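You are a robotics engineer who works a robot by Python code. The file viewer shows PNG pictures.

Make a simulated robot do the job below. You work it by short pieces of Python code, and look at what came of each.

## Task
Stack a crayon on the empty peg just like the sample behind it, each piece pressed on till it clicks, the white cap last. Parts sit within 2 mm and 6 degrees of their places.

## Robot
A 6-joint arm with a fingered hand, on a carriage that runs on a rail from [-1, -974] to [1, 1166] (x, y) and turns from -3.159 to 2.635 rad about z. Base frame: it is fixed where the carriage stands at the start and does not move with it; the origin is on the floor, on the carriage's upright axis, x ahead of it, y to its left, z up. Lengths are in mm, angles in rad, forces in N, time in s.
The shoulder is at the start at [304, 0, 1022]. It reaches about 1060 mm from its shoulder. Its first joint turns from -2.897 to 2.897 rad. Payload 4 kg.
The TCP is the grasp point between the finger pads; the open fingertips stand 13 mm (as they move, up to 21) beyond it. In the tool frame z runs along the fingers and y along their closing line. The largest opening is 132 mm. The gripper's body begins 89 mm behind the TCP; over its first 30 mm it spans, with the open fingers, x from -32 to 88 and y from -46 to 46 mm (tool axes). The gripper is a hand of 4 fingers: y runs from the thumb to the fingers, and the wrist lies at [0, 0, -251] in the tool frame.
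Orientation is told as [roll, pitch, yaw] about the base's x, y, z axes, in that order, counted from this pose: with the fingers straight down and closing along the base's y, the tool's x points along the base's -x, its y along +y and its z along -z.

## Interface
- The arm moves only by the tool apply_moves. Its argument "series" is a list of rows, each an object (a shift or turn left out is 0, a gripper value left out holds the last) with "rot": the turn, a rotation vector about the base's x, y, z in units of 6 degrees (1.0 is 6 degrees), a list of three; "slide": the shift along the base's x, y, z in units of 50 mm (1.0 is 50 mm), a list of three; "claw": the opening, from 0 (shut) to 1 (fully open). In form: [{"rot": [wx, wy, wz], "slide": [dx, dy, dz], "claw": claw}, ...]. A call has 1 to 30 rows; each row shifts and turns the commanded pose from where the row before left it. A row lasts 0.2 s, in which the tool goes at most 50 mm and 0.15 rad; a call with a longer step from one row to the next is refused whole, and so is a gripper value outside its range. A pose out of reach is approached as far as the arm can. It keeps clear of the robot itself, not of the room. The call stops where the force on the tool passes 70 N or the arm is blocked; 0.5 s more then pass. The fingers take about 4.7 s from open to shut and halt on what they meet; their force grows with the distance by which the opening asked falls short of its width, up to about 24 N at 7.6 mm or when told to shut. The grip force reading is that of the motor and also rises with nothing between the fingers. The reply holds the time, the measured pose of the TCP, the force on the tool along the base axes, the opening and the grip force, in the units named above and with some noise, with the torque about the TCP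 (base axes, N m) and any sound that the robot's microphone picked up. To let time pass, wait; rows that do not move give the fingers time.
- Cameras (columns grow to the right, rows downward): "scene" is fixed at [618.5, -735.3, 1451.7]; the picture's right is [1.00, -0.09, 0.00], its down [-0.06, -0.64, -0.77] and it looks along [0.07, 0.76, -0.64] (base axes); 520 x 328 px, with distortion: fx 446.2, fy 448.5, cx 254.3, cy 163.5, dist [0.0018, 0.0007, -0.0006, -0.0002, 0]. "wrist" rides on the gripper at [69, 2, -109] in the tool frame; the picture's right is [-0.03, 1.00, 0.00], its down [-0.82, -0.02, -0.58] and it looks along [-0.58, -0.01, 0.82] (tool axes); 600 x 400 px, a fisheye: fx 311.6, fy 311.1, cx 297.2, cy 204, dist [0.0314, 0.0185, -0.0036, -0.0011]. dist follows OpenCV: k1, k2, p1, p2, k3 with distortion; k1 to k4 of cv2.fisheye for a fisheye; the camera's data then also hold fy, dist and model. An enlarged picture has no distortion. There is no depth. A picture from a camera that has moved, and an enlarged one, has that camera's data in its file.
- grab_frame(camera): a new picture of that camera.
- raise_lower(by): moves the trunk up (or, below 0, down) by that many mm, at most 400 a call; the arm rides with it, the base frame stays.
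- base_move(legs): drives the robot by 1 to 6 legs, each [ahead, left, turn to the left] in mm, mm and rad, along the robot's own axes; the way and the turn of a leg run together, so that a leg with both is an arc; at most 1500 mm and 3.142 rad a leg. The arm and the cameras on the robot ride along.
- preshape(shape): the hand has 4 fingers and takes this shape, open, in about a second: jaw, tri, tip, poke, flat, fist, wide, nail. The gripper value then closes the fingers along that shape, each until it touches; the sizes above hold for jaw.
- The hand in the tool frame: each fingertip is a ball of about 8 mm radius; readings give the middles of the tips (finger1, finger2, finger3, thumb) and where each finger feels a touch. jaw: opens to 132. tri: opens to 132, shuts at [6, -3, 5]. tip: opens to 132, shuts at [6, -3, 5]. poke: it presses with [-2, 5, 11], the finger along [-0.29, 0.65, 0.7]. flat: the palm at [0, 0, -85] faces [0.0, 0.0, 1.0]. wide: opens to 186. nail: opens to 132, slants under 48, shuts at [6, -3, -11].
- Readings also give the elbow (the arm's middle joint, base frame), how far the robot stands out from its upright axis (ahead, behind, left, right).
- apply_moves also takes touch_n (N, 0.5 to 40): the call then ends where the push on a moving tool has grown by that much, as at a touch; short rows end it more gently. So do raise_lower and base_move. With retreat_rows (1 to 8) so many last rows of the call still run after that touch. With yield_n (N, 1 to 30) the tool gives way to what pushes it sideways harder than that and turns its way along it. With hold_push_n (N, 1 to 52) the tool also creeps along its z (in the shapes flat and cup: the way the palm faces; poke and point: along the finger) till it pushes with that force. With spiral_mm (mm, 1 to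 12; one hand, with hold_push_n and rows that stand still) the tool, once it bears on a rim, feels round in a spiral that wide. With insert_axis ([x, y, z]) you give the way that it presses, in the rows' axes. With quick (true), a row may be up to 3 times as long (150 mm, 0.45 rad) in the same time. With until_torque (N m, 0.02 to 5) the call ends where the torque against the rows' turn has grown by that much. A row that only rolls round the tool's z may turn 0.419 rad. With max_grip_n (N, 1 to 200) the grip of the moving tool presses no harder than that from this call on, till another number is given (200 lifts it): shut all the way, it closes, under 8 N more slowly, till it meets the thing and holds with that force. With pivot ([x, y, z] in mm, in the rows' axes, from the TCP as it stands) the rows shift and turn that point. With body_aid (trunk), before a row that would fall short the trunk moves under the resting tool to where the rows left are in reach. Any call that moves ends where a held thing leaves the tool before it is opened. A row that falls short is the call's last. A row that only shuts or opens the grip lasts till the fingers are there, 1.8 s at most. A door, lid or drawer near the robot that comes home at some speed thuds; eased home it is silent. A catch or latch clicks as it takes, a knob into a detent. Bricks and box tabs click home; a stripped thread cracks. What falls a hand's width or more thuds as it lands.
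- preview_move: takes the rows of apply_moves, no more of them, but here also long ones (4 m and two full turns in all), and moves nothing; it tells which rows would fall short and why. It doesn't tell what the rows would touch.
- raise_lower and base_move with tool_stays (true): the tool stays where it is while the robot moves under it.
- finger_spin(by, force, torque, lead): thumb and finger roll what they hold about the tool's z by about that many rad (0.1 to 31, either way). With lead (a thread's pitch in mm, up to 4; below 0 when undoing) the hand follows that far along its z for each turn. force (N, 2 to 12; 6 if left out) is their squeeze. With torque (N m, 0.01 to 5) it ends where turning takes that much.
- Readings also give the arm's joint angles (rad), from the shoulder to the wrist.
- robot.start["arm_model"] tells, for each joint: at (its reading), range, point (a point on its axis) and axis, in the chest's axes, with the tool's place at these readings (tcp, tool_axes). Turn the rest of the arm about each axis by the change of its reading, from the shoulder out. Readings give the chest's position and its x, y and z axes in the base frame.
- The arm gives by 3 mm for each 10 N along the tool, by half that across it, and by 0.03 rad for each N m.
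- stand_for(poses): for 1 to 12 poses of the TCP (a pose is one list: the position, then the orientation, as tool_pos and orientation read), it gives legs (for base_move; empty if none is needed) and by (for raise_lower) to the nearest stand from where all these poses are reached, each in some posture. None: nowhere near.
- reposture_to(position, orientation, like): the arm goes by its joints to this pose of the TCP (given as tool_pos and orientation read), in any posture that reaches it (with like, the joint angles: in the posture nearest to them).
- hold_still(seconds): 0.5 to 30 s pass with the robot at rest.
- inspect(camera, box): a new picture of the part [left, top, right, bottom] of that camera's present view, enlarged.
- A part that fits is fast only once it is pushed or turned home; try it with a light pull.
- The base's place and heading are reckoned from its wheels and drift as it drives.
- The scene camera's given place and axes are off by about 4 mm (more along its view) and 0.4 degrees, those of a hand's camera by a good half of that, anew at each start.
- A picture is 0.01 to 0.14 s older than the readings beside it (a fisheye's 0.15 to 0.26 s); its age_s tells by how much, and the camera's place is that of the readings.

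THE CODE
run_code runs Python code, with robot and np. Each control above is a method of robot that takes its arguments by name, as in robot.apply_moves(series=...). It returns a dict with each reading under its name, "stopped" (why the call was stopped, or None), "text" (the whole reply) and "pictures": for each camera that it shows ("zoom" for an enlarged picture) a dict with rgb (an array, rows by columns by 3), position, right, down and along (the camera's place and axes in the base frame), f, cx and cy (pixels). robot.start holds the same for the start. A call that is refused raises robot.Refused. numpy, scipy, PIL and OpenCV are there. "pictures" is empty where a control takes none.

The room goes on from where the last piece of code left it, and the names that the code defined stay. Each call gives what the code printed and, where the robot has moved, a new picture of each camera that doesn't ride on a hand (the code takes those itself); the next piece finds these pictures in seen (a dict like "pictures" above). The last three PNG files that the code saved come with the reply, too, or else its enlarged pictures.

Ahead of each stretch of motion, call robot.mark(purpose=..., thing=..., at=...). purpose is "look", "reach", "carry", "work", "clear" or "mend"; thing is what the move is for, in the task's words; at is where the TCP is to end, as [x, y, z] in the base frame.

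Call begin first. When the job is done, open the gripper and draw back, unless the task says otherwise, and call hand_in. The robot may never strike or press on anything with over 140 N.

Request:
begin()

```text
The code runs in /workdir/runs/start0.
t: 0.0
tool_pos: [418.1, -342.3, 1021.8]
orientation: [0.0, -0.001, 0.0]
contact_force: [-0.2, -0.6, 0.0]
ft_torque: [0.02, 0.0, -0.01]
opening: 131.9
grip_force: 0.1
shape: jaw
fingertips: [[17.9, 74.0, 5.4], [-17.7, 73.8, 5.1], [-18.6, -73.8, 4.7], [18.2, -73.9, 5.0]]
joint angles: [1.248, -0.035, 0.0, 2.189, 0.0, 0.988, -2.819]
elbow: [311.9, -24.3, 1448.9]
trunk travel left (down, up): [-337.0, 291.0]
robot x, y, heading: [1.5, -0.0, 0.003]
stands out: [471.0, 300.0, 1396.0, 1204.0]
chest position: [304.5, 0.7, 1021.9]
chest axes: [[1.0, 0.0, 0.0], [0.0, 1.0, 0.0], [0.0, 0.0, 1.0]]
at 0 s; pictures: scene
```

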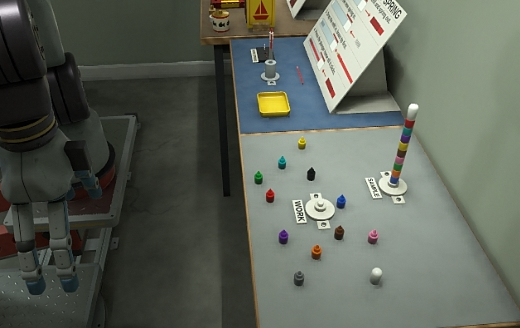

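```python
import json
print({k:v for k,v in robot.start.items() if k not in('pictures','text')})
p=robot.start['pictures']['scene']
print({k:v for k,v in p.items() if k!='rgb'})
from PIL import Image
def sv(p,name): Image.fromarray(p['rgb'].astype(np.uint8)).save(name)
def meta(p): return {k:v for k,v in p.items() if k!='rgb'}
z1=robot.inspect(camera='scene',box=[340,95,450,215]); print(z1['text']); z1=z1['pictures']['zoom']; print(meta(z1),z1['rgb'].shape); sv(z1,'z1.png')
z2=robot.inspect(camera='scene',box=[240,125,420,295])['pictures']['zoom']; sv(z2,'z2.png')
w=robot.grab_frame(camera='wrist')['pictures']['wrist']; print(meta(w)); sv(w,'w.png')
```

```text
{'stopped': None, 't': 0.0, 'tool_pos': [418.1, -342.3, 1021.8], 'orientation': [0.0, -0.001, 0.0], 'contact_force': [-0.2, -0.6, 0.0], 'ft_torque': [0.02, 0.0, -0.01], 'opening': 131.9, 'grip_force': 0.1, 'shape': 'jaw', 'fingertips': [[17.9, 74.0, 5.4], [-17.7, 73.8, 5.1], [-18.6, -73.8, 4.7], [18.2, -73.9, 5.0]], 'joint angles': [1.248, -0.035, 0.0, 2.189, 0.0, 0.988, -2.819], 'elbow': [311.9, -24.3, 1448.9], 'trunk travel left (down, up)': [-337.0, 291.0], 'robot x, y, heading': [1.5, -0.0, 0.003], 'stands out': [471.0, 300.0, 1396.0, 1204.0], 'chest position': [304.5, 0.7, 1021.9], 'chest axes': [[1.0, 0.0, 0.0], [0.0, 1.0, 0.0], [0.0, 0.0, 1.0]], 'arm_model': {'at': [1.24861, -0.03508, 0.0, 2.18899, 0.0, 0.98768, -2.81923], 'range': [[-2.86234, 2.86234], [-1.46608, 2.05949], [0.0, 0.0], [0.03491, 2.56563], [-2.86234, 2.86234], [-2.00713, 2.00713], [-3.00197, 3.00197]], 'point': [[0.0, 0.0, -162.5], [0.0, 0.0, 0.0], [-1.4, 4.2, 127.1], [8.0, -23.9, 425.1], [46.8, -140.1, 392.3], [114.4, -342.5, 251.5], [114.3, -342.5, 181.5]], 'axis': [[0.0, 0.0, -1.0], [0.9485, 0.3167, 0.0], [0.0, 0.0, 0.0], [0.9485, 0.3167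, 0.0], [0.2643, -0.7917, -0.5507], [0.9485, 0.3167, -0.0001], [-0.0001, 0.0001, -1.0]], 'slides': [False, False, False, False, False, False, False], 'tcp': [114.3, -342.5, 0.2], 'tool_axes': [[-1.0, 0.0, 0.0001], [0.0, 1.0, 0.0001], [-0.0001, 0.0001, -1.0]]}}
{'position': array([ 618.5, -735.3, 1451.7]), 'right': array([ 0.9962, -0.0866,  0.    ]), 'down': array([-0.0556, -0.6401, -0.7663]), 'along': array([ 0.0663,  0.7634, -0.6425]), 'f': 446.2, 'cx': 254.3, 'cy': 163.5, 'fy': 448.5, 'dist': array([ 0.0018,  0.0007, -0.0006, -0.0002,  0.    ]), 'model': 'radial', 'age_s': 0.104}
2.74 times; it has an f, cx and cy of its own
{'position': array([ 618.5, -735.3, 1451.7]), 'right': array([ 0.9962, -0.0866,  0.    ]), 'down': array([-0.0556, -0.6401, -0.7663]), 'along': array([ 0.0663,  0.7634, -0.6425]), 'f': 1223.6, 'cx': -126.0, 'cy': 186.8, 'age_s': 0.104} (327, 520, 3)
{'position': array([ 348.8, -341. , 1132.6]), 'right': array([0.0245, 0.9997, 0.001 ]), 'down': array([ 0.8171, -0.0205,  0.5761]), 'along': array([ 0.5759, -0.0134, -0.8174]), 'f': 311.6, 'cx': 297.2, 'cy': 204.0, 'fy': 311.1, 'dist': array([ 0.0314,  0.0185, -0.0036, -0.0011]), 'model': 'fisheye', 'age_s': 0.178}
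at 0 s; pictures: z1.png, z2.png, w.png
```

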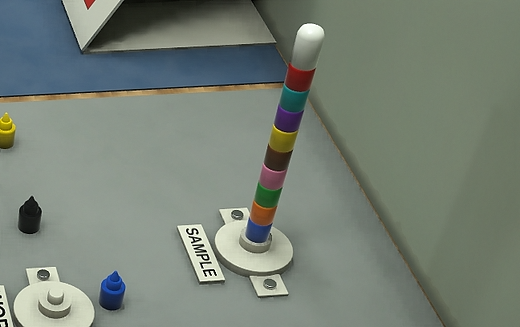

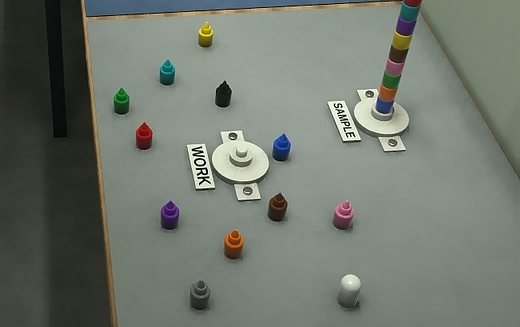

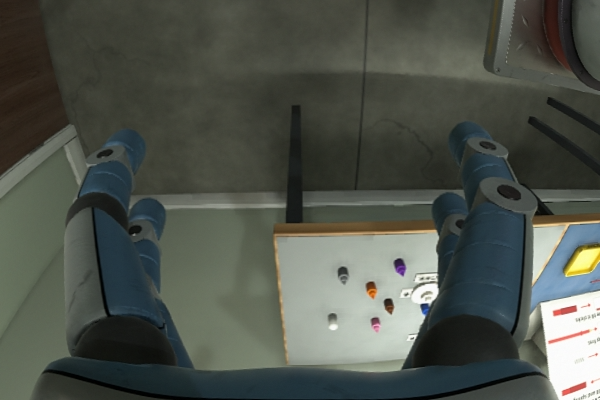

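```python
def zoom(cam,box,name=None):
    r=robot.inspect(camera=cam,box=[float(b) for b in box]); p=r['pictures']['zoom']
    if name: sv(p,name)
    return p
za=zoom('scene',[290,180,376,234],'za.png'); print(meta(za))
zb=zoom('scene',[355,150,441,204],'zb.png'); print(meta(zb))
zw=zoom('wrist',[315,250,450,340],'zw.png'); print(meta(zw), zw['rgb'].shape)
```

```text
{'position': array([ 618.5, -735.3, 1451.7]), 'right': array([ 0.9962, -0.0866,  0.    ]), 'down': array([-0.0556, -0.6401, -0.7663]), 'along': array([ 0.0663,  0.7634, -0.6425]), 'f': 2697.3, 'cx': -215.8, 'cy': -98.2, 'age_s': 0.104}
{'position': array([ 618.5, -735.3, 1451.7]), 'right': array([ 0.9962, -0.0866,  0.    ]), 'down': array([-0.0556, -0.6401, -0.7663]), 'along': array([ 0.0663,  0.7634, -0.6425]), 'f': 2697.3, 'cx': -608.7, 'cy': 82.3, 'age_s': 0.104}
{'position': array([ 348.8, -341. , 1132.6]), 'right': array([0.0245, 0.9997, 0.001 ]), 'down': array([ 0.8171, -0.0205,  0.5761]), 'along': array([ 0.5759, -0.0134, -0.8174]), 'f': 1186.4, 'cx': -68.6, 'cy': -86.3, 'age_s': 0.178} (600, 600, 3)
at 0 s; pictures: za.png, zb.png, zw.png
```

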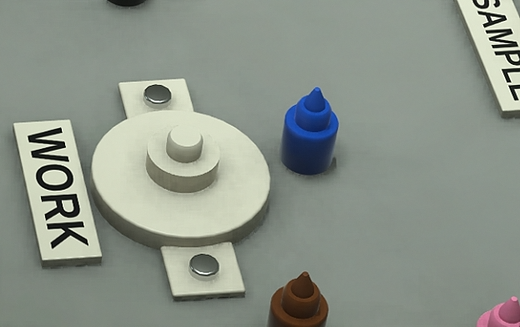

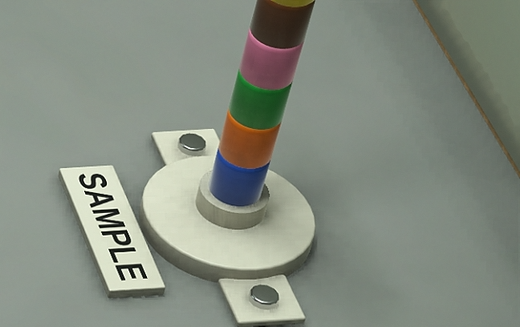

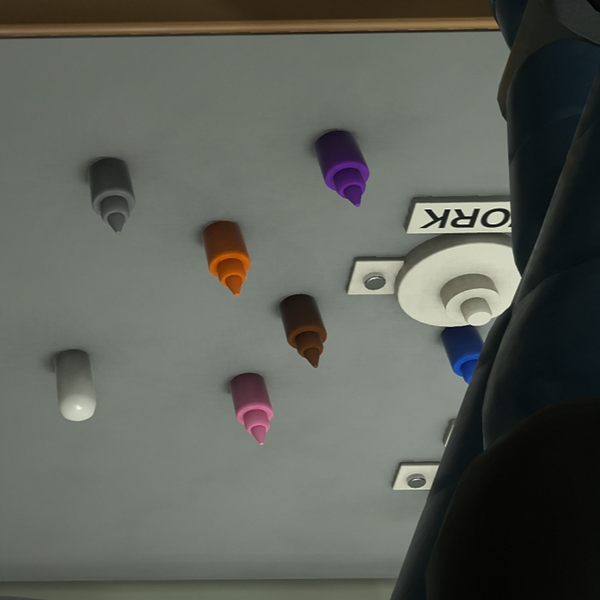

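```python
import cv2
def ray(p,u,v):
    d=p['along']+p['right']*(u-p['cx'])/p['f']+p['down']*(v-p['cy'])/p.get('fy',p['f'])
    return p['position'],d/np.linalg.norm(d)
def proj(p,X):
    X=np.asarray(X,float); d=X-p['position']
    x=d@p['right'];y=d@p['down'];z=d@p['along']
    if p.get('model')=='fisheye':
        r=np.hypot(x,y); th=np.arctan2(r,z); k=p['dist']
        td=th*(1+k[0]*th**2+k[1]*th**4+k[2]*th**6+k[3]*th**8)
        return np.stack([p['cx']+p['f']*td*x/r,p['cy']+p['fy']*td*y/r],-1)
    return np.stack([p['cx']+p['f']*x/z,p['cy']+p.get('fy',p['f'])*y/z],-1)
def tri(rs):
    A=np.zeros((3,3));b=np.zeros(3)
    for o,d in rs:
        M=np.eye(3)-np.outer(d,d);A+=M;b+=M@o
    X=np.linalg.solve(A,b)
    return X,[np.linalg.norm(np.cross(X-o,d)) for o,d in rs]
def onz(p,u,v,z):
    o,d=ray(p,u,v); return o+d*(z-o[2])/d[2]
def up(p,name,k=2):
    im=cv2.resize(p['rgb'].astype(np.uint8),None,fx=k,fy=k,interpolation=cv2.INTER_CUBIC); Image.fromarray(im).save(name)
zc=zoom('scene',[270,220,356,274]); up(zc,'zc.png')
zd=zoom('scene',[325,222,411,290]); up(zd,'zd.png')
up(zw,'zw.png')
print(tri([ray(za,305,271),ray(zw,316,367)]))
print(tri([ray(za,204,264),ray(zw,374,282)]))
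print(tri([ray(zb,264,293),ray(zw,415.5,481)]))
print(tri([ray(za,184.5,137),ray(zw,479,314)]))
```

```text
(array([ 831.63648183, -176.04936703,  813.3038307 ]), [np.float64(2.8518452127404834), np.float64(2.8518452127404483)])
(array([ 808.42040623, -145.67118852,  785.40950451]), [np.float64(2.972535209091603), np.float64(2.972535209091707)])
(array([981.40531858, -89.55558204, 784.78270612]), [np.float64(3.6562890266434316), np.float64(3.6562890266435253)])
(array([ 808.7442045 , -104.15394939,  803.20059571]), [np.float64(2.912907840000844), np.float64(2.9129078400008837)])
at 0 s; pictures: zc.png, zd.png, zw.png
```

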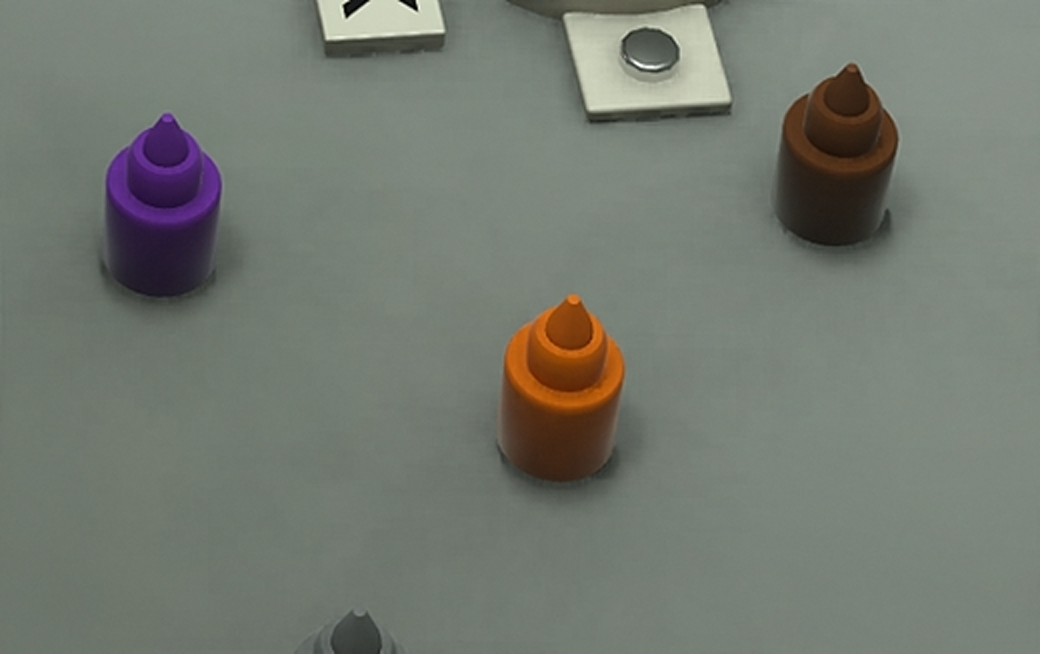

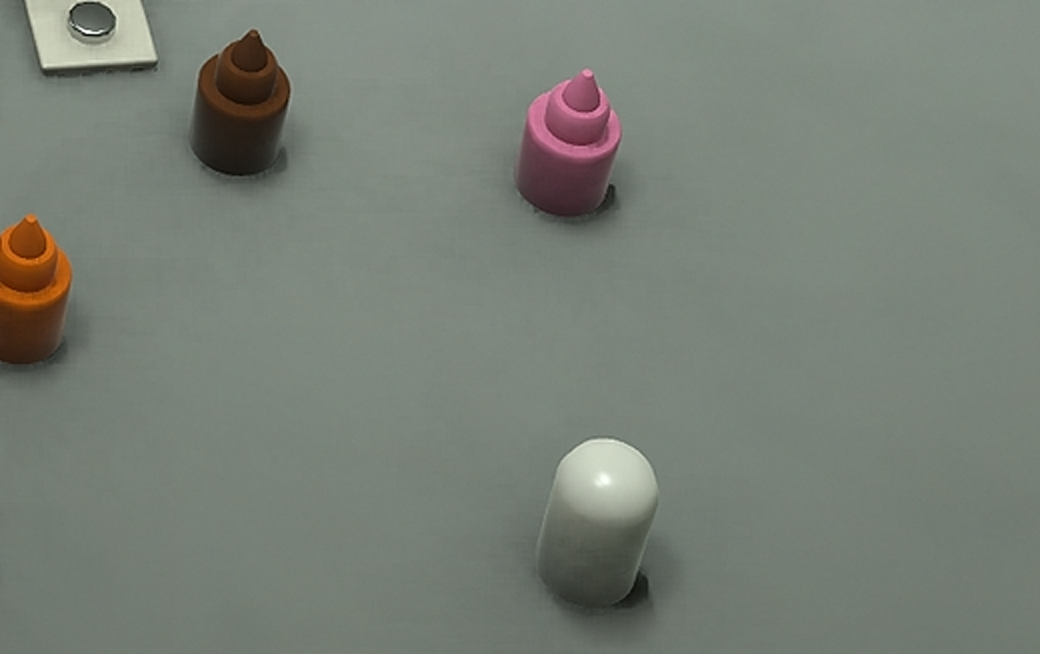

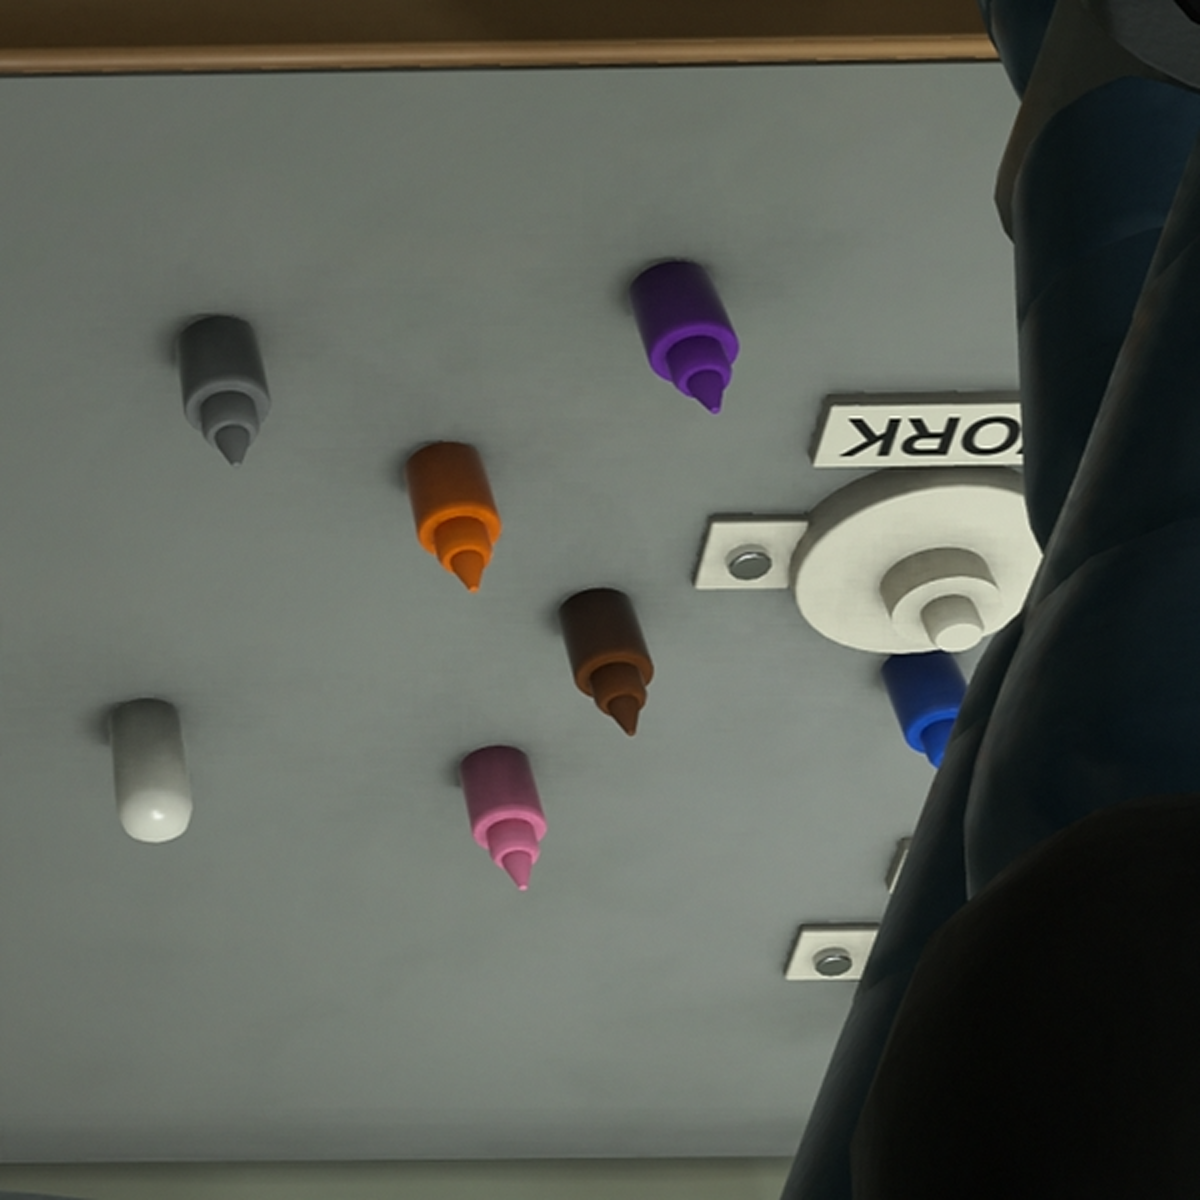

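```python
print('purple',tri([ray(zc,167/2,117/2),ray(zw,715/2,411/2)]))
print('orange',tri([ray(zc,573/2,299/2),ray(zw,475/2,589/2)]))
print('brown',tri([ray(zc,852/2,67/2),ray(zw,632/2,733/2)]))
print('pink',tri([ray(zd,587/2,72/2),ray(zw,523/2,887/2)]))
print('grey',tri([ray(zc,359/2,612/2),ray(zw,237/2,462/2)]))
ze=zoom('scene',[243,155,329,209]); up(ze,'ze.png')
zf=zoom('scene',[260,130,346,184]); up(zf,'zf.png')
zg=zoom('scene',[365,100,451,160]); up(zg,'zg.png')
```

```text
purple (array([ 722.52938772, -177.62814546,  813.38510847]), [np.float64(2.2960020726595975), np.float64(2.296002072659525)])
orange (array([ 778.80728058, -218.40797085,  812.63454065]), [np.float64(2.280455410432596), np.float64(2.280455410432565)])
brown (array([ 831.89975467, -176.13158631,  812.54512262]), [np.float64(2.4609918480935606), np.float64(2.4609918480936024)])
pink (array([ 894.33864359, -192.1529226 ,  812.47649201]), [np.float64(2.6803305023698076), np.float64(2.6803305023696695)])
grey (array([ 737.03819503, -271.99081817,  812.16085923]), [np.float64(2.3215325480708837), np.float64(2.3215325480707993)])
at 0 s; pictures: ze.png, zf.png, zg.png
```

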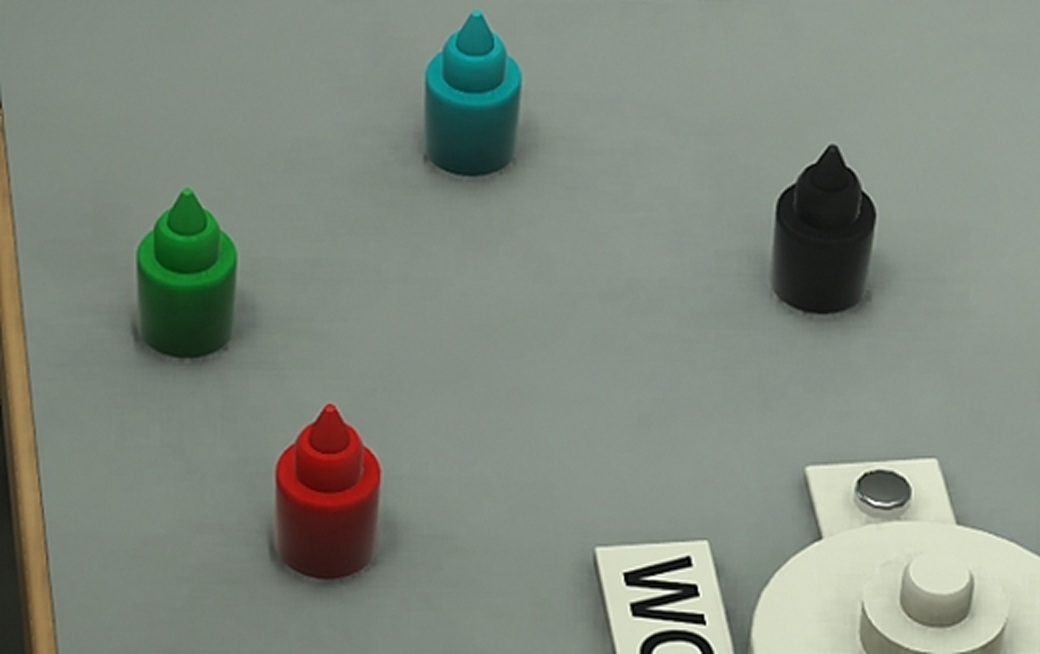

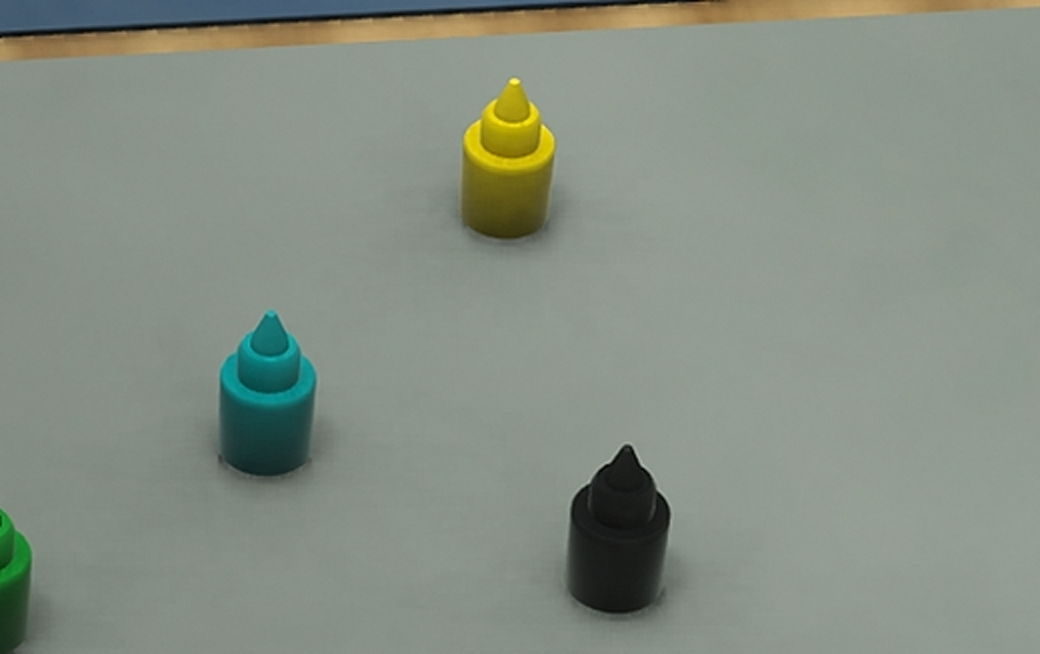

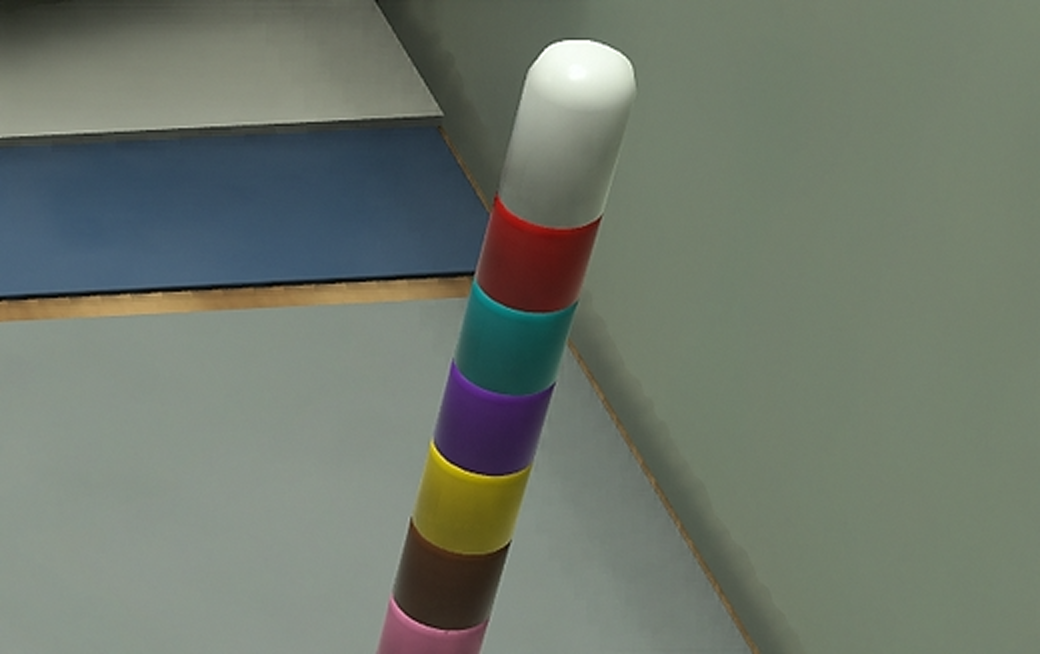

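```python
sobs={'purple':(zc,167/2,117/2),'orange':(zc,573/2,299/2),'brown':(zc,852/2,67/2),'pink':(zd,587/2,72/2),'grey':(zc,359/2,612/2),
'green':(ze,186/2,191/2),'red':(ze,330/2,407/2),'teal':(ze,476/2,13/2),'black':(ze,833/2,147/2),'yellow':(zf,514/2,81/2),'blue':(za,317.5,88.5)}
P0={k:onz(*v,814.5) for k,v in sobs.items()}
for k,v in P0.items(): print(k,v.round(1))
# dims from orange in zc
def zat(p,u,v,xy,r):
    # height of the near point of a circle radius r about the vertical axis xy
    o,d=ray(p,u,v); h=np.linalg.norm(xy-o[:2])-r
    return o[2]+d[2]*h/np.linalg.norm(d[:2])
X=P0['orange']; dist=(X-[0,0,20]-zc['position'])@zc['along']
D=(625-503)/2*dist/zc['f']; Dn=(608-528)/2*dist/zc['f']; print('D',D,Dn,(593-546)/2*dist/zc['f'])
print('bottom',zat(zc,556/2,479/2,X[:2],D/2),'shoulder',zat(zc,560/2,406/2,X[:2],D/2),'neck bottom',zat(zc,562/2,390/2,X[:2],Dn/2),'neck top',zat(zc,565/2,359/2,X[:2],Dn/2))
# sample
s1=onz(zb,264,293,787);s2=onz(zb,192,141,787); S=(s1+s2)/2; print(s1,s2,S)
for nm,(p,u,v) in dict(b0=(zb,232,205),b1=(zb,241,168),b2=(zb,250,129),b3=(zb,260,89),b4=(zb,270,48),br=(zg,425/2,628/2),ye=(zg,452/2,552/2),pu=(zg,472/2,472/2),te=(zg,492/2,392/2),re=(zg,515/2,310/2),wh=(zg,538/2,226/2)).items():
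    print(nm,zat(p,u,v,S[:2],D/2))
print('cap top',zat(zg,585/2,52/2,S[:2],0))
w1=onz(za,204,264,787);w2=onz(za,157,93,787); W=(w1+w2)/2; print(w1,w2,W)
print('peg top',zat(za,184.5,137,W[:2],0),'boss top',zat(za,182.5,153,W[:2],0),'disc',zat(za,181,174,W[:2],0))
print('cap',onz(zd,590/2,570/2,780))
print(robot.stand_for(poses=[[808,-104,1050,0,0,0],[808,-104,800,0,0,0],[900,-280,790,0,0,0],[680,-30,790,0,0,0],[790,90,790,0,0,0]]))
```

```text
purple [ 723.2 -175.7  814.5]
orange [ 779.4 -217.1  814.5]
brown [ 832.4 -174.7  814.5]
pink [ 894.8 -190.5  814.5]
grey [ 737.7 -271.   814.5]
green [691.1  -3.2 814.5]
red [710.5 -61.9 814.5]
teal [750.   42.8 814.5]
black [809.5  -1.3 814.5]
yellow [808.  111.4 814.5]
blue [856.2 -92.2 814.5]
D 18.73670642747694 12.28636487047668 7.2182393614050495
bottom 783.2855562910177 shoulder 800.6291642799886 neck bottom 800.4981901529461 neck top 807.7766898557519
[982.16885145 -86.66975584 787.        ] [982.33772101  -5.47302371 787.        ] [982.25328623 -46.07138978 787.        ]
b0 799.9471973004675
b1 817.5245638809732
b2 835.5622266291242
b3 853.6971728941713
b4 871.8028942452748
br 871.9635789711773
ye 890.4677254109147
pu 909.0004734314921
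te 927.0548981219753
re 945.1967148921483
wh 963.2639992140641
cap top 993.6625411678754
[ 809.22396955 -143.21666155  787.        ] [809.32477719 -61.78861786 787.        ] [ 809.27437337 -102.50263971  787.        ]
peg top 805.5765592584103 boss top 797.9378973360685 disc 787.8657158831181
cap [ 874.71039431 -280.04014771  780.        ]
{'stopped': None, 'text': 'legs: []\nby: 0.0', 'legs': [], 'by': 0.0, 'pictures': {}}
at 0 s; pictures: scene
```

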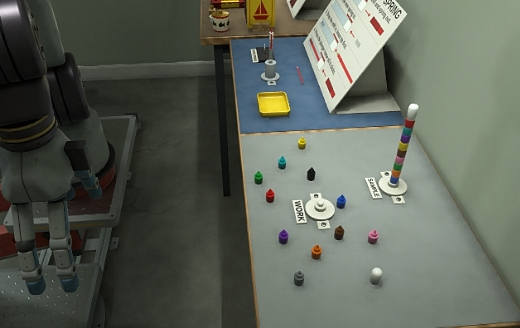

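```python
from scipy.spatial.transform import Rotation as Rot
LOG=[]
def show(r,keys=('t','tool_pos','orientation','contact_force','ft_torque','opening','grip_force','fingertips','stopped')):
    print({k:r.get(k) for k in keys})
robot.mark(purpose='reach',thing='blue piece',at=[856,-92,797])
r=robot.preshape(shape='tri'); print(r['text'])
cmd=np.array(robot.start['tool_pos'],float)
def smooth_rows(pts,claw0=None,claw1=None,vmax=42,nmin=3):
    # pts: polyline/dense curve from cmd; returns rows with eased speed
    pts=np.array(pts,float); s=np.r_[0,np.cumsum(np.linalg.norm(np.diff(pts,axis=0),axis=1))]; L=s[-1]
    n=nmin
    while True:
        w=np.minimum(np.minimum(np.arange(1,n+1),np.arange(n,0,-1))/2.5,1.0)
        st=w/w.sum()*L
        if st.max()<=vmax: break
        n+=1
    ss=np.cumsum(st); Q=np.stack([np.interp(ss,s,pts[:,i]) for i in range(3)],1)
    dQ=np.diff(np.vstack([pts[0],Q]),axis=0)
    rows=[{'slide':(d/50).tolist()} for d in dQ]
    if claw1 is not None:
        for i,rw in enumerate(rows): rw['claw']=float(claw1)
    return rows
rows=smooth_rows([cmd,[790,-125,915]],claw1=0.36)
print(len(rows)); print(robot.preview_move(series=rows)['text'])
```

```text
t: 0.9
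tool_pos: [418.1, -342.3, 1021.8]
orientation: [0.0, -0.001, 0.0]
contact_force: [0.3, 0.2, 0.1]
ft_torque: [-0.01, 0.03, -0.03]
opening: 131.9
grip_force: 0.0
shape: tri
fingertips: [[17.9, 74.0, 5.4], [-17.7, 73.8, 5.1], [-18.6, -73.8, 4.7], [18.2, -73.9, 5.0]]
joint angles: [1.248, -0.035, 0.0, 2.189, 0.0, 0.988, -2.819]
elbow: [311.9, -24.3, 1448.9]
trunk travel left (down, up): [-337.0, 291.0]
robot x, y, heading: [1.5, -0.0, 0.003]
stands out: [471.0, 300.0, 1396.0, 1204.0]
chest position: [304.5, 0.7, 1021.9]
chest axes: [[1.0, 0.0, 0.0], [0.0, 1.0, 0.0], [0.0, 0.0, 1.0]]
13
every row is in reach
fingertips at the last pose, as now bent (base frame): [[772.0, -51.0, 910.0], [808.0, -51.0, 910.0], [808.0, -199.0, 910.0], [772.0, -199.0, 910.0]]
at 1 s; pictures: scene
```

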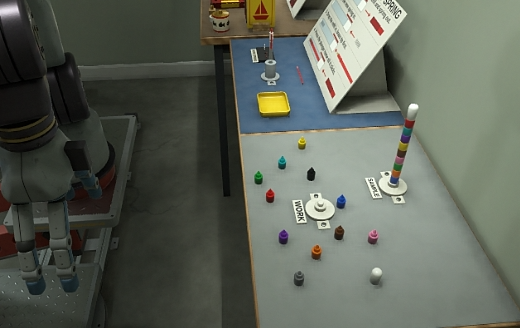

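```python
def go(rows,**kw):
    global cmd,last
    r=robot.apply_moves(series=rows,**kw); last=r
    if r['stopped'] is None and 'hold_push_n' not in kw and 'yield_n' not in kw:
        cmd=cmd+50*np.sum([rw.get('slide',[0,0,0]) for rw in rows],axis=0)
    else: cmd=np.array(r['tool_pos'],float)
    LOG.append({k:v for k,v in r.items() if k!='pictures'})
    return r
r=go(rows); print(r['text']); print(cmd, r['pictures'].keys())
g=robot.grab_frame(camera='wrist'); print(g['text'], g.keys()); w1=g['pictures']['wrist']; up(w1,'w1.png'); print(meta(w1))
zs=zoom('scene',[265,110,365,200]); up(zs,'zs.png')
```

```text
t: 3.9
tool_pos: [790.1, -125.0, 912.5]
orientation: [-0.001, 0.001, 0.0]
contact_force: [-1.0, -0.5, 0.5]
ft_torque: [-0.01, 0.04, 0.0]
opening: 46.4
grip_force: 0.0
shape: tri
fingertips: [[18.3, 31.8, 4.9], [-17.8, 31.8, 5.1], [-18.7, -31.6, 4.2], [18.4, -32.4, 5.5]]
joint angles: [0.248, 0.403, 0.0, 1.93, -0.002, 0.81, -1.817]
elbow: [502.4, -50.4, 1397.5]
joints allow a turn about the tool's z of: [4.712, -1.047]
trunk travel left (down, up): [-337.0, 291.0]
robot x, y, heading: [1.5, -0.0, 0.003]
stands out: [849.0, 300.0, 1396.0, 1204.0]
chest position: [304.5, 0.7, 1021.9]
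chest axes: [[1.0, 0.0, 0.0], [0.0, 1.0, 0.0], [0.0, 0.0, 1.0]]
[ 790. -125.  915.] dict_keys([])
taken dict_keys(['stopped', 'text', 'taken', 'pictures'])
{'position': array([ 721.2, -121.3, 1024.4]), 'right': array([ 0.0257,  0.9997, -0.0026]), 'down': array([ 0.8162, -0.0195,  0.5774]), 'along': array([ 0.5772, -0.017 , -0.8164]), 'f': 311.6, 'cx': 297.2, 'cy': 204.0, 'fy': 311.1, 'dist': array([ 0.0314,  0.0185, -0.0036, -0.0011]), 'model': 'fisheye', 'age_s': 0.171}
at 4 s; pictures: scene, w1.png, zs.png
```

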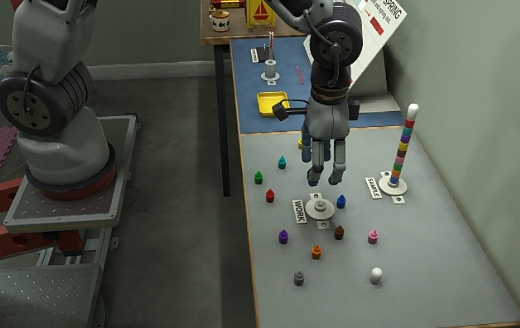

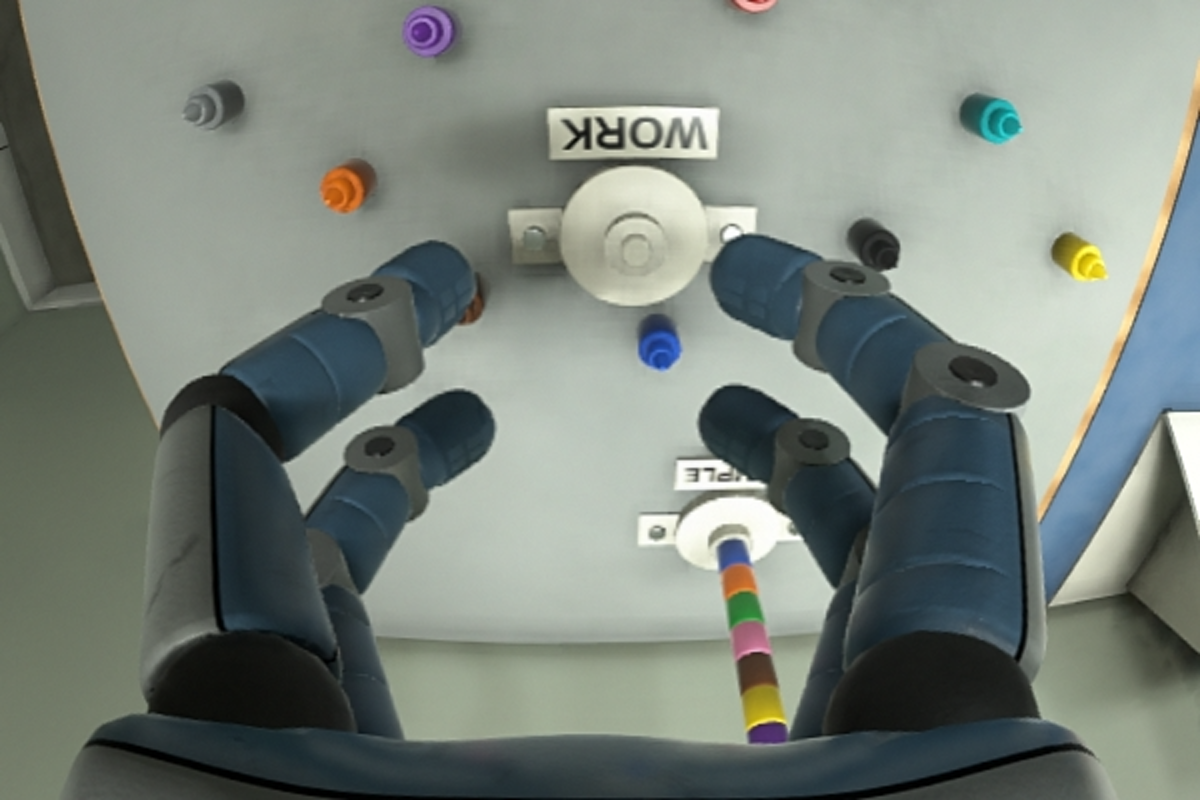

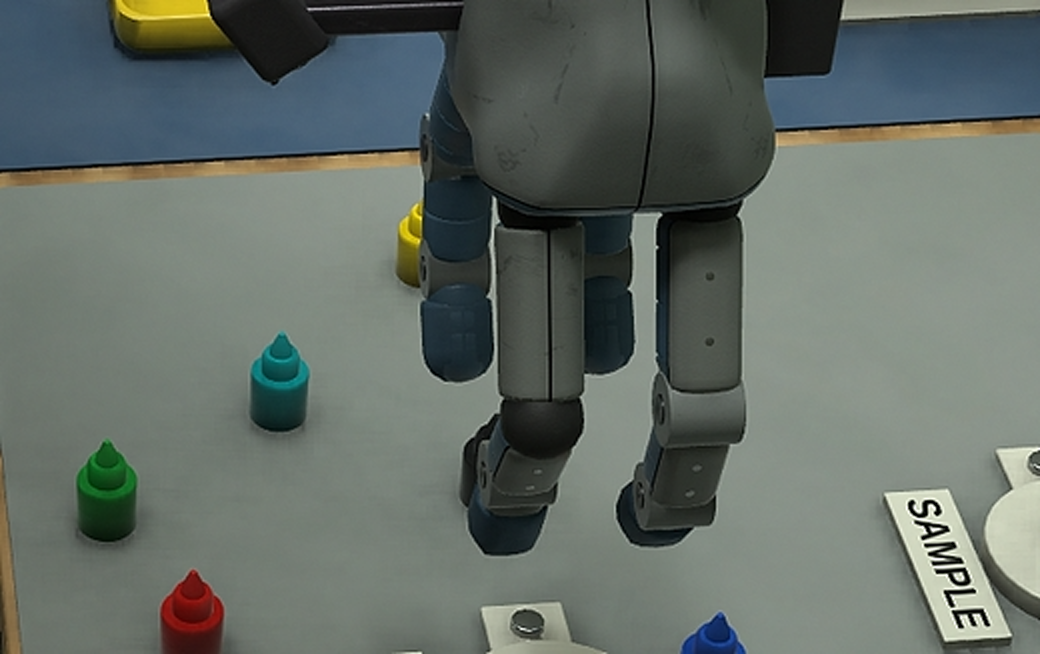

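```python
def wz(w,X,half=34,name=None):
    u,v=proj(w,X)
    l=min(max(u-half,0),600-2*half); t=min(max(v-half,0),400-2*half)
    p=zoom('wrist',[l,t,l+2*half,t+2*half],name); return p
V1={}
for k in ['blue','orange','purple','grey','teal','yellow','black']:
    V1[k]=wz(w1,P0[k]-[0,0,16],half=45)
V1['peg']=wz(w1,[809,-102.5,797],half=70)
print(meta(V1['blue'])); print(meta(V1['peg']))
up(V1['blue'],'a.png');up(V1['peg'],'b.png')
V1['fing']=zoom('wrist',[160,60,460,300]); up(V1['fing'],'c.png'); print(meta(V1['fing']))
```

```text
{'position': array([ 721.2, -121.3, 1024.4]), 'right': array([ 0.0257,  0.9997, -0.0026]), 'down': array([ 0.8162, -0.0195,  0.5774]), 'along': array([ 0.5772, -0.017 , -0.8164]), 'f': 2004.4, 'cx': 37.4, 'cy': 465.5, 'age_s': 0.171}
{'position': array([ 721.2, -121.3, 1024.4]), 'right': array([ 0.0257,  0.9997, -0.0026]), 'down': array([ 0.8162, -0.0195,  0.5774]), 'along': array([ 0.5772, -0.017 , -0.8164]), 'f': 1196.9, 'cx': 178.1, 'cy': 628.1, 'age_s': 0.171}
{'position': array([ 721.2, -121.3, 1024.4]), 'right': array([ 0.0257,  0.9997, -0.0026]), 'down': array([ 0.8162, -0.0195,  0.5774]), 'along': array([ 0.5772, -0.017 , -0.8164]), 'f': 538.7, 'cx': 270.1, 'cy': 352.2, 'age_s': 0.171}
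at 4 s; pictures: a.png, b.png, c.png
```

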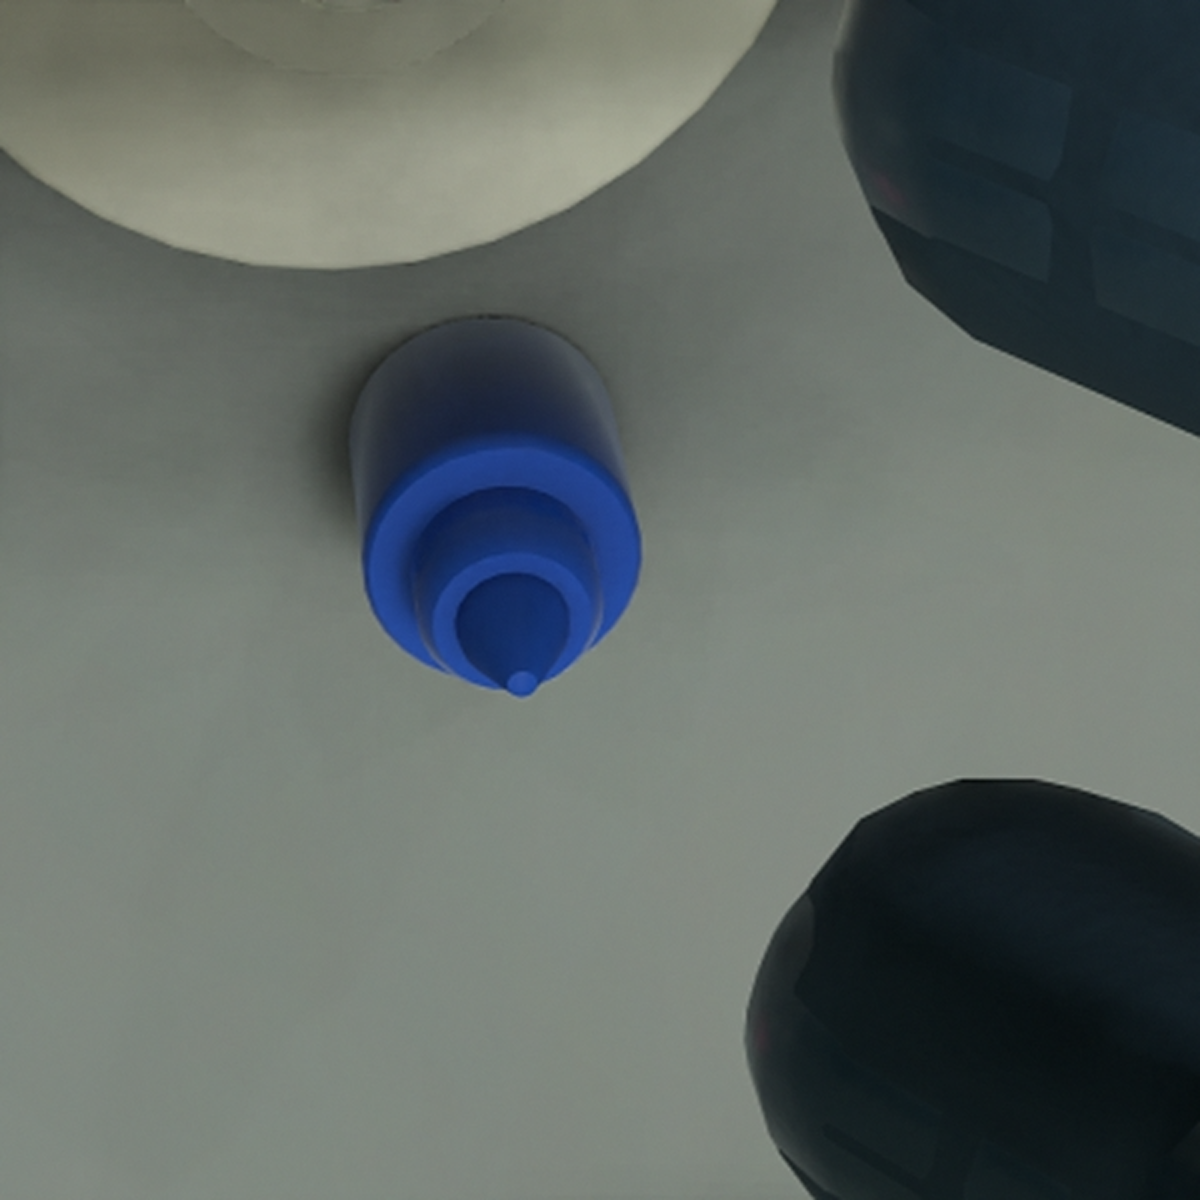

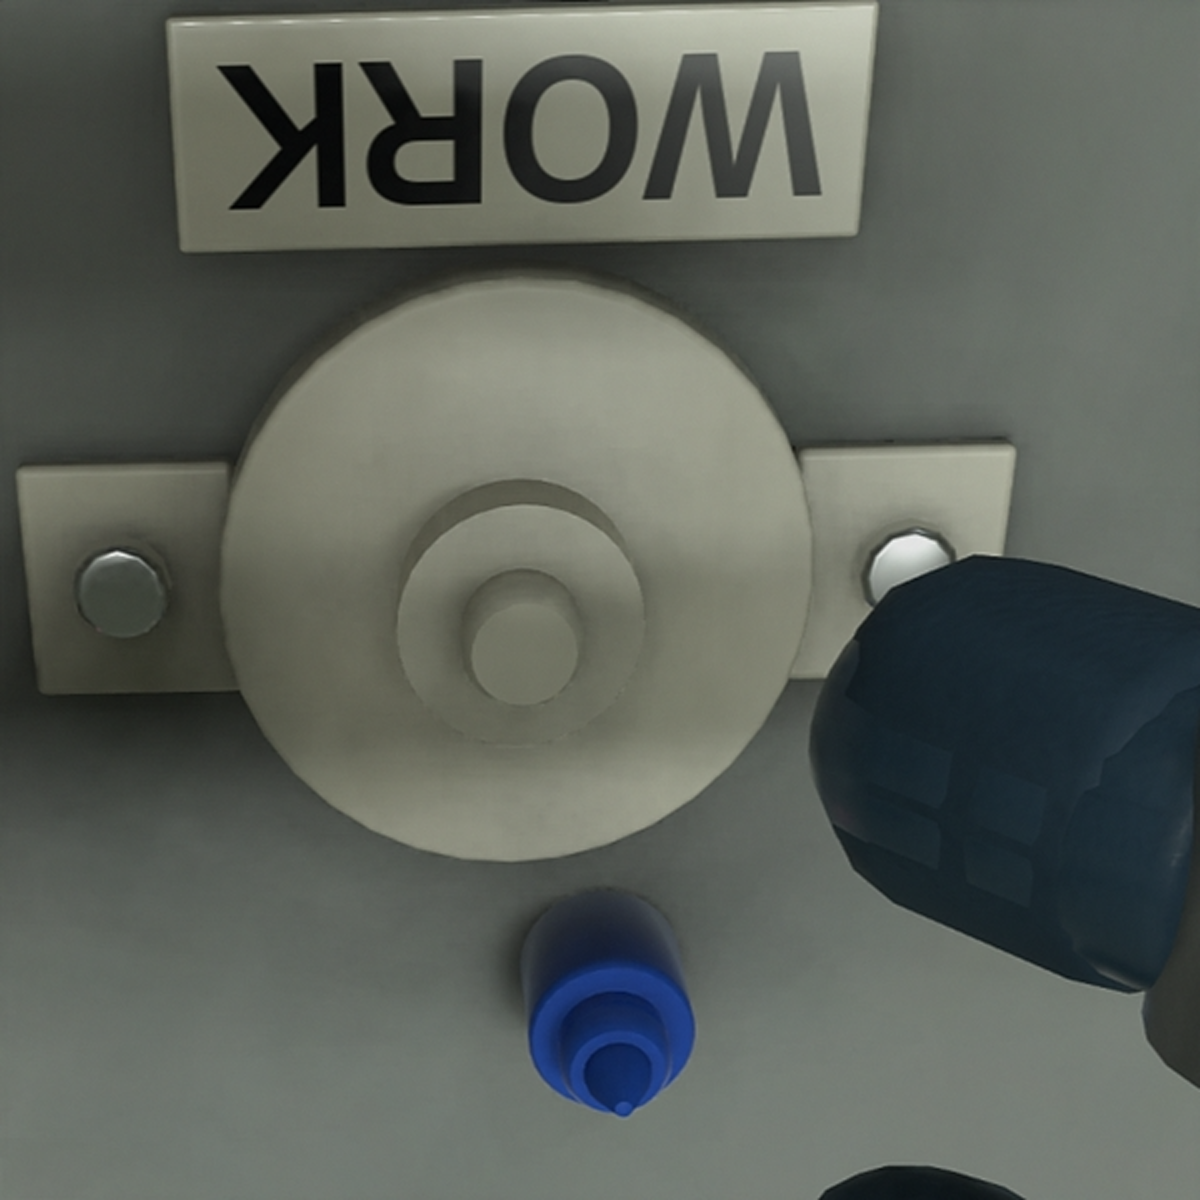

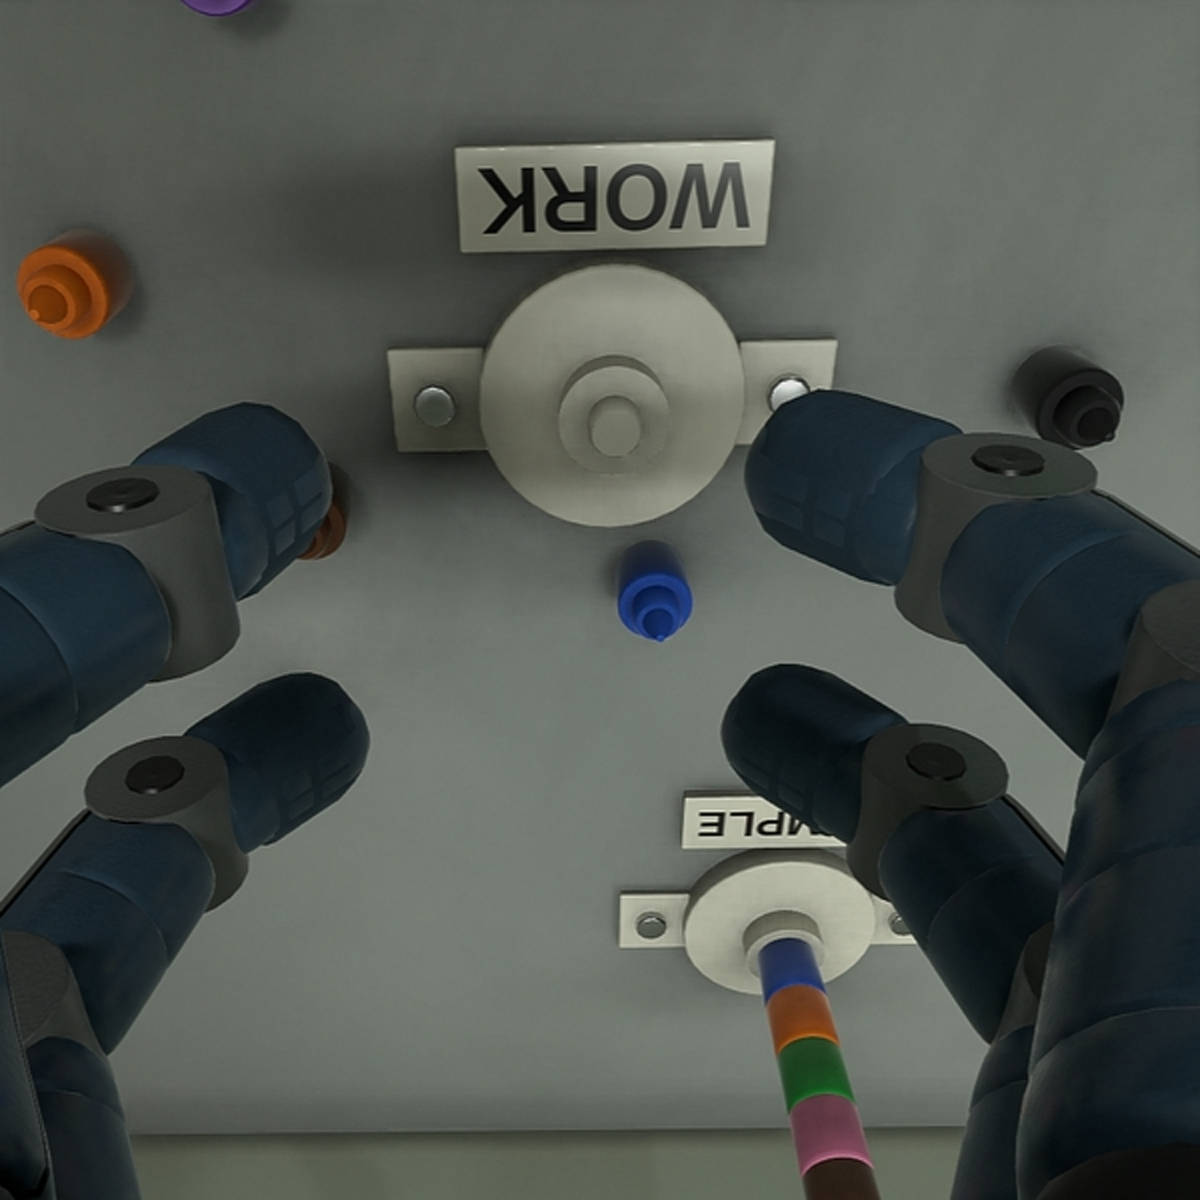

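```python
F=V1['fing'];Pg=V1['peg'];B=V1['blue']
print('peg',tri([ray(zw,958/2,634/2),ray(Pg,525/2,654/2)]), tri([ray(za,184.5,137),ray(Pg,525/2,654/2)]))
print('screw',tri([ray(zw,750/2,564/2),ray(Pg,121/2,594/2)]), tri([ray(za,204,264),ray(Pg,121/2,594/2)]))
print('tab',tri([ray(zw,696/2,588/2),ray(Pg,39/2,694/2)]))
print('label',tri([ray(zw,814/2,467/2),ray(Pg,181/2,252/2)]))
print('orange',tri([ray(zw,475/2,589/2),ray(F,34/2,314/2)]),tri([ray(*sobs['orange']),ray(F,34/2,314/2)]))
print('sscrew',tri([ray(zw,833/2,964/2),ray(F,651/2,926/2)]))
print('blue',tri([ray(*sobs['blue']),ray(B,522/2,684/2)]))
# fingertips overlay
def tool_R(o): return Rot.from_euler('xyz',o).as_matrix()@np.diag([-1,1,-1.])
R=tool_R(r['orientation']); T=np.array(r['tool_pos'])
im=cv2.resize(F['rgb'].astype(np.uint8),None,fx=2,fy=2,interpolation=cv2.INTER_CUBIC)
im=(255*(im/255.)**0.6).astype(np.uint8)
for Tt,col in ((T,(255,0,0)),(F['position']-R@[69,2,-109],(0,255,0))):
  for ft in r['fingertips']:
    X=Tt+R@ft; c=proj(F,X)*2; d=(X-F['position'])@F['along']
    cv2.circle(im,tuple(int(a) for a in c),int(16*F['f']/d),col,1)
Image.fromarray(im).save('a.png')
print(R.T@(F['position']-T))
for i in range(3): print(meta(robot.grab_frame(camera='wrist')['pictures']['wrist'])['position'])
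```

```text
peg (array([ 806.73999756, -107.73233903,  803.88964503]), [np.float64(0.2183352434599611), np.float64(0.21833524346007896)]) (array([ 805.98755354, -108.13109988,  810.61431433]), [np.float64(1.6194952215940992), np.float64(1.61949522159406)])
screw (array([ 806.79393136, -148.03157194,  784.35389351]), [np.float64(0.3477386577409811), np.float64(0.34773865774095347)]) (array([ 806.33104243, -147.50336187,  791.14938034]), [np.float64(1.6425703540403767), np.float64(1.6425703540405712)])
tab (array([ 818.13915871, -157.82845221,  782.25752348]), [np.float64(0.4141646764935782), np.float64(0.41416467649382516)])
label (array([ 774.06512245, -139.76852041,  783.59359388]), [np.float64(0.2206780274945181), np.float64(0.2206780274946191)])
orange (array([ 776.89139415, -220.50178908,  812.23550522]), [np.float64(0.14699091024539904), np.float64(0.14699091024542715)]) (array([ 777.41303614, -218.88804415,  816.30685737]), [np.float64(1.444733090775807), np.float64(1.4447330907759104)])
sscrew (array([977.93461143, -93.03275189, 784.51787167]), [np.float64(0.2479120840352289), np.float64(0.24791208403517256)])
blue (array([852.44651958, -97.39277262, 817.78205277]), [np.float64(2.451197820083895), np.float64(2.4511978200838427)])
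[  69.01186553    3.58816712 -111.83468815]
[ 721.2 -121.3 1024.4]
[ 721.2 -121.3 1024.4]
[ 721.2 -121.3 1024.4]
at 4 s; pictures: a.png
```

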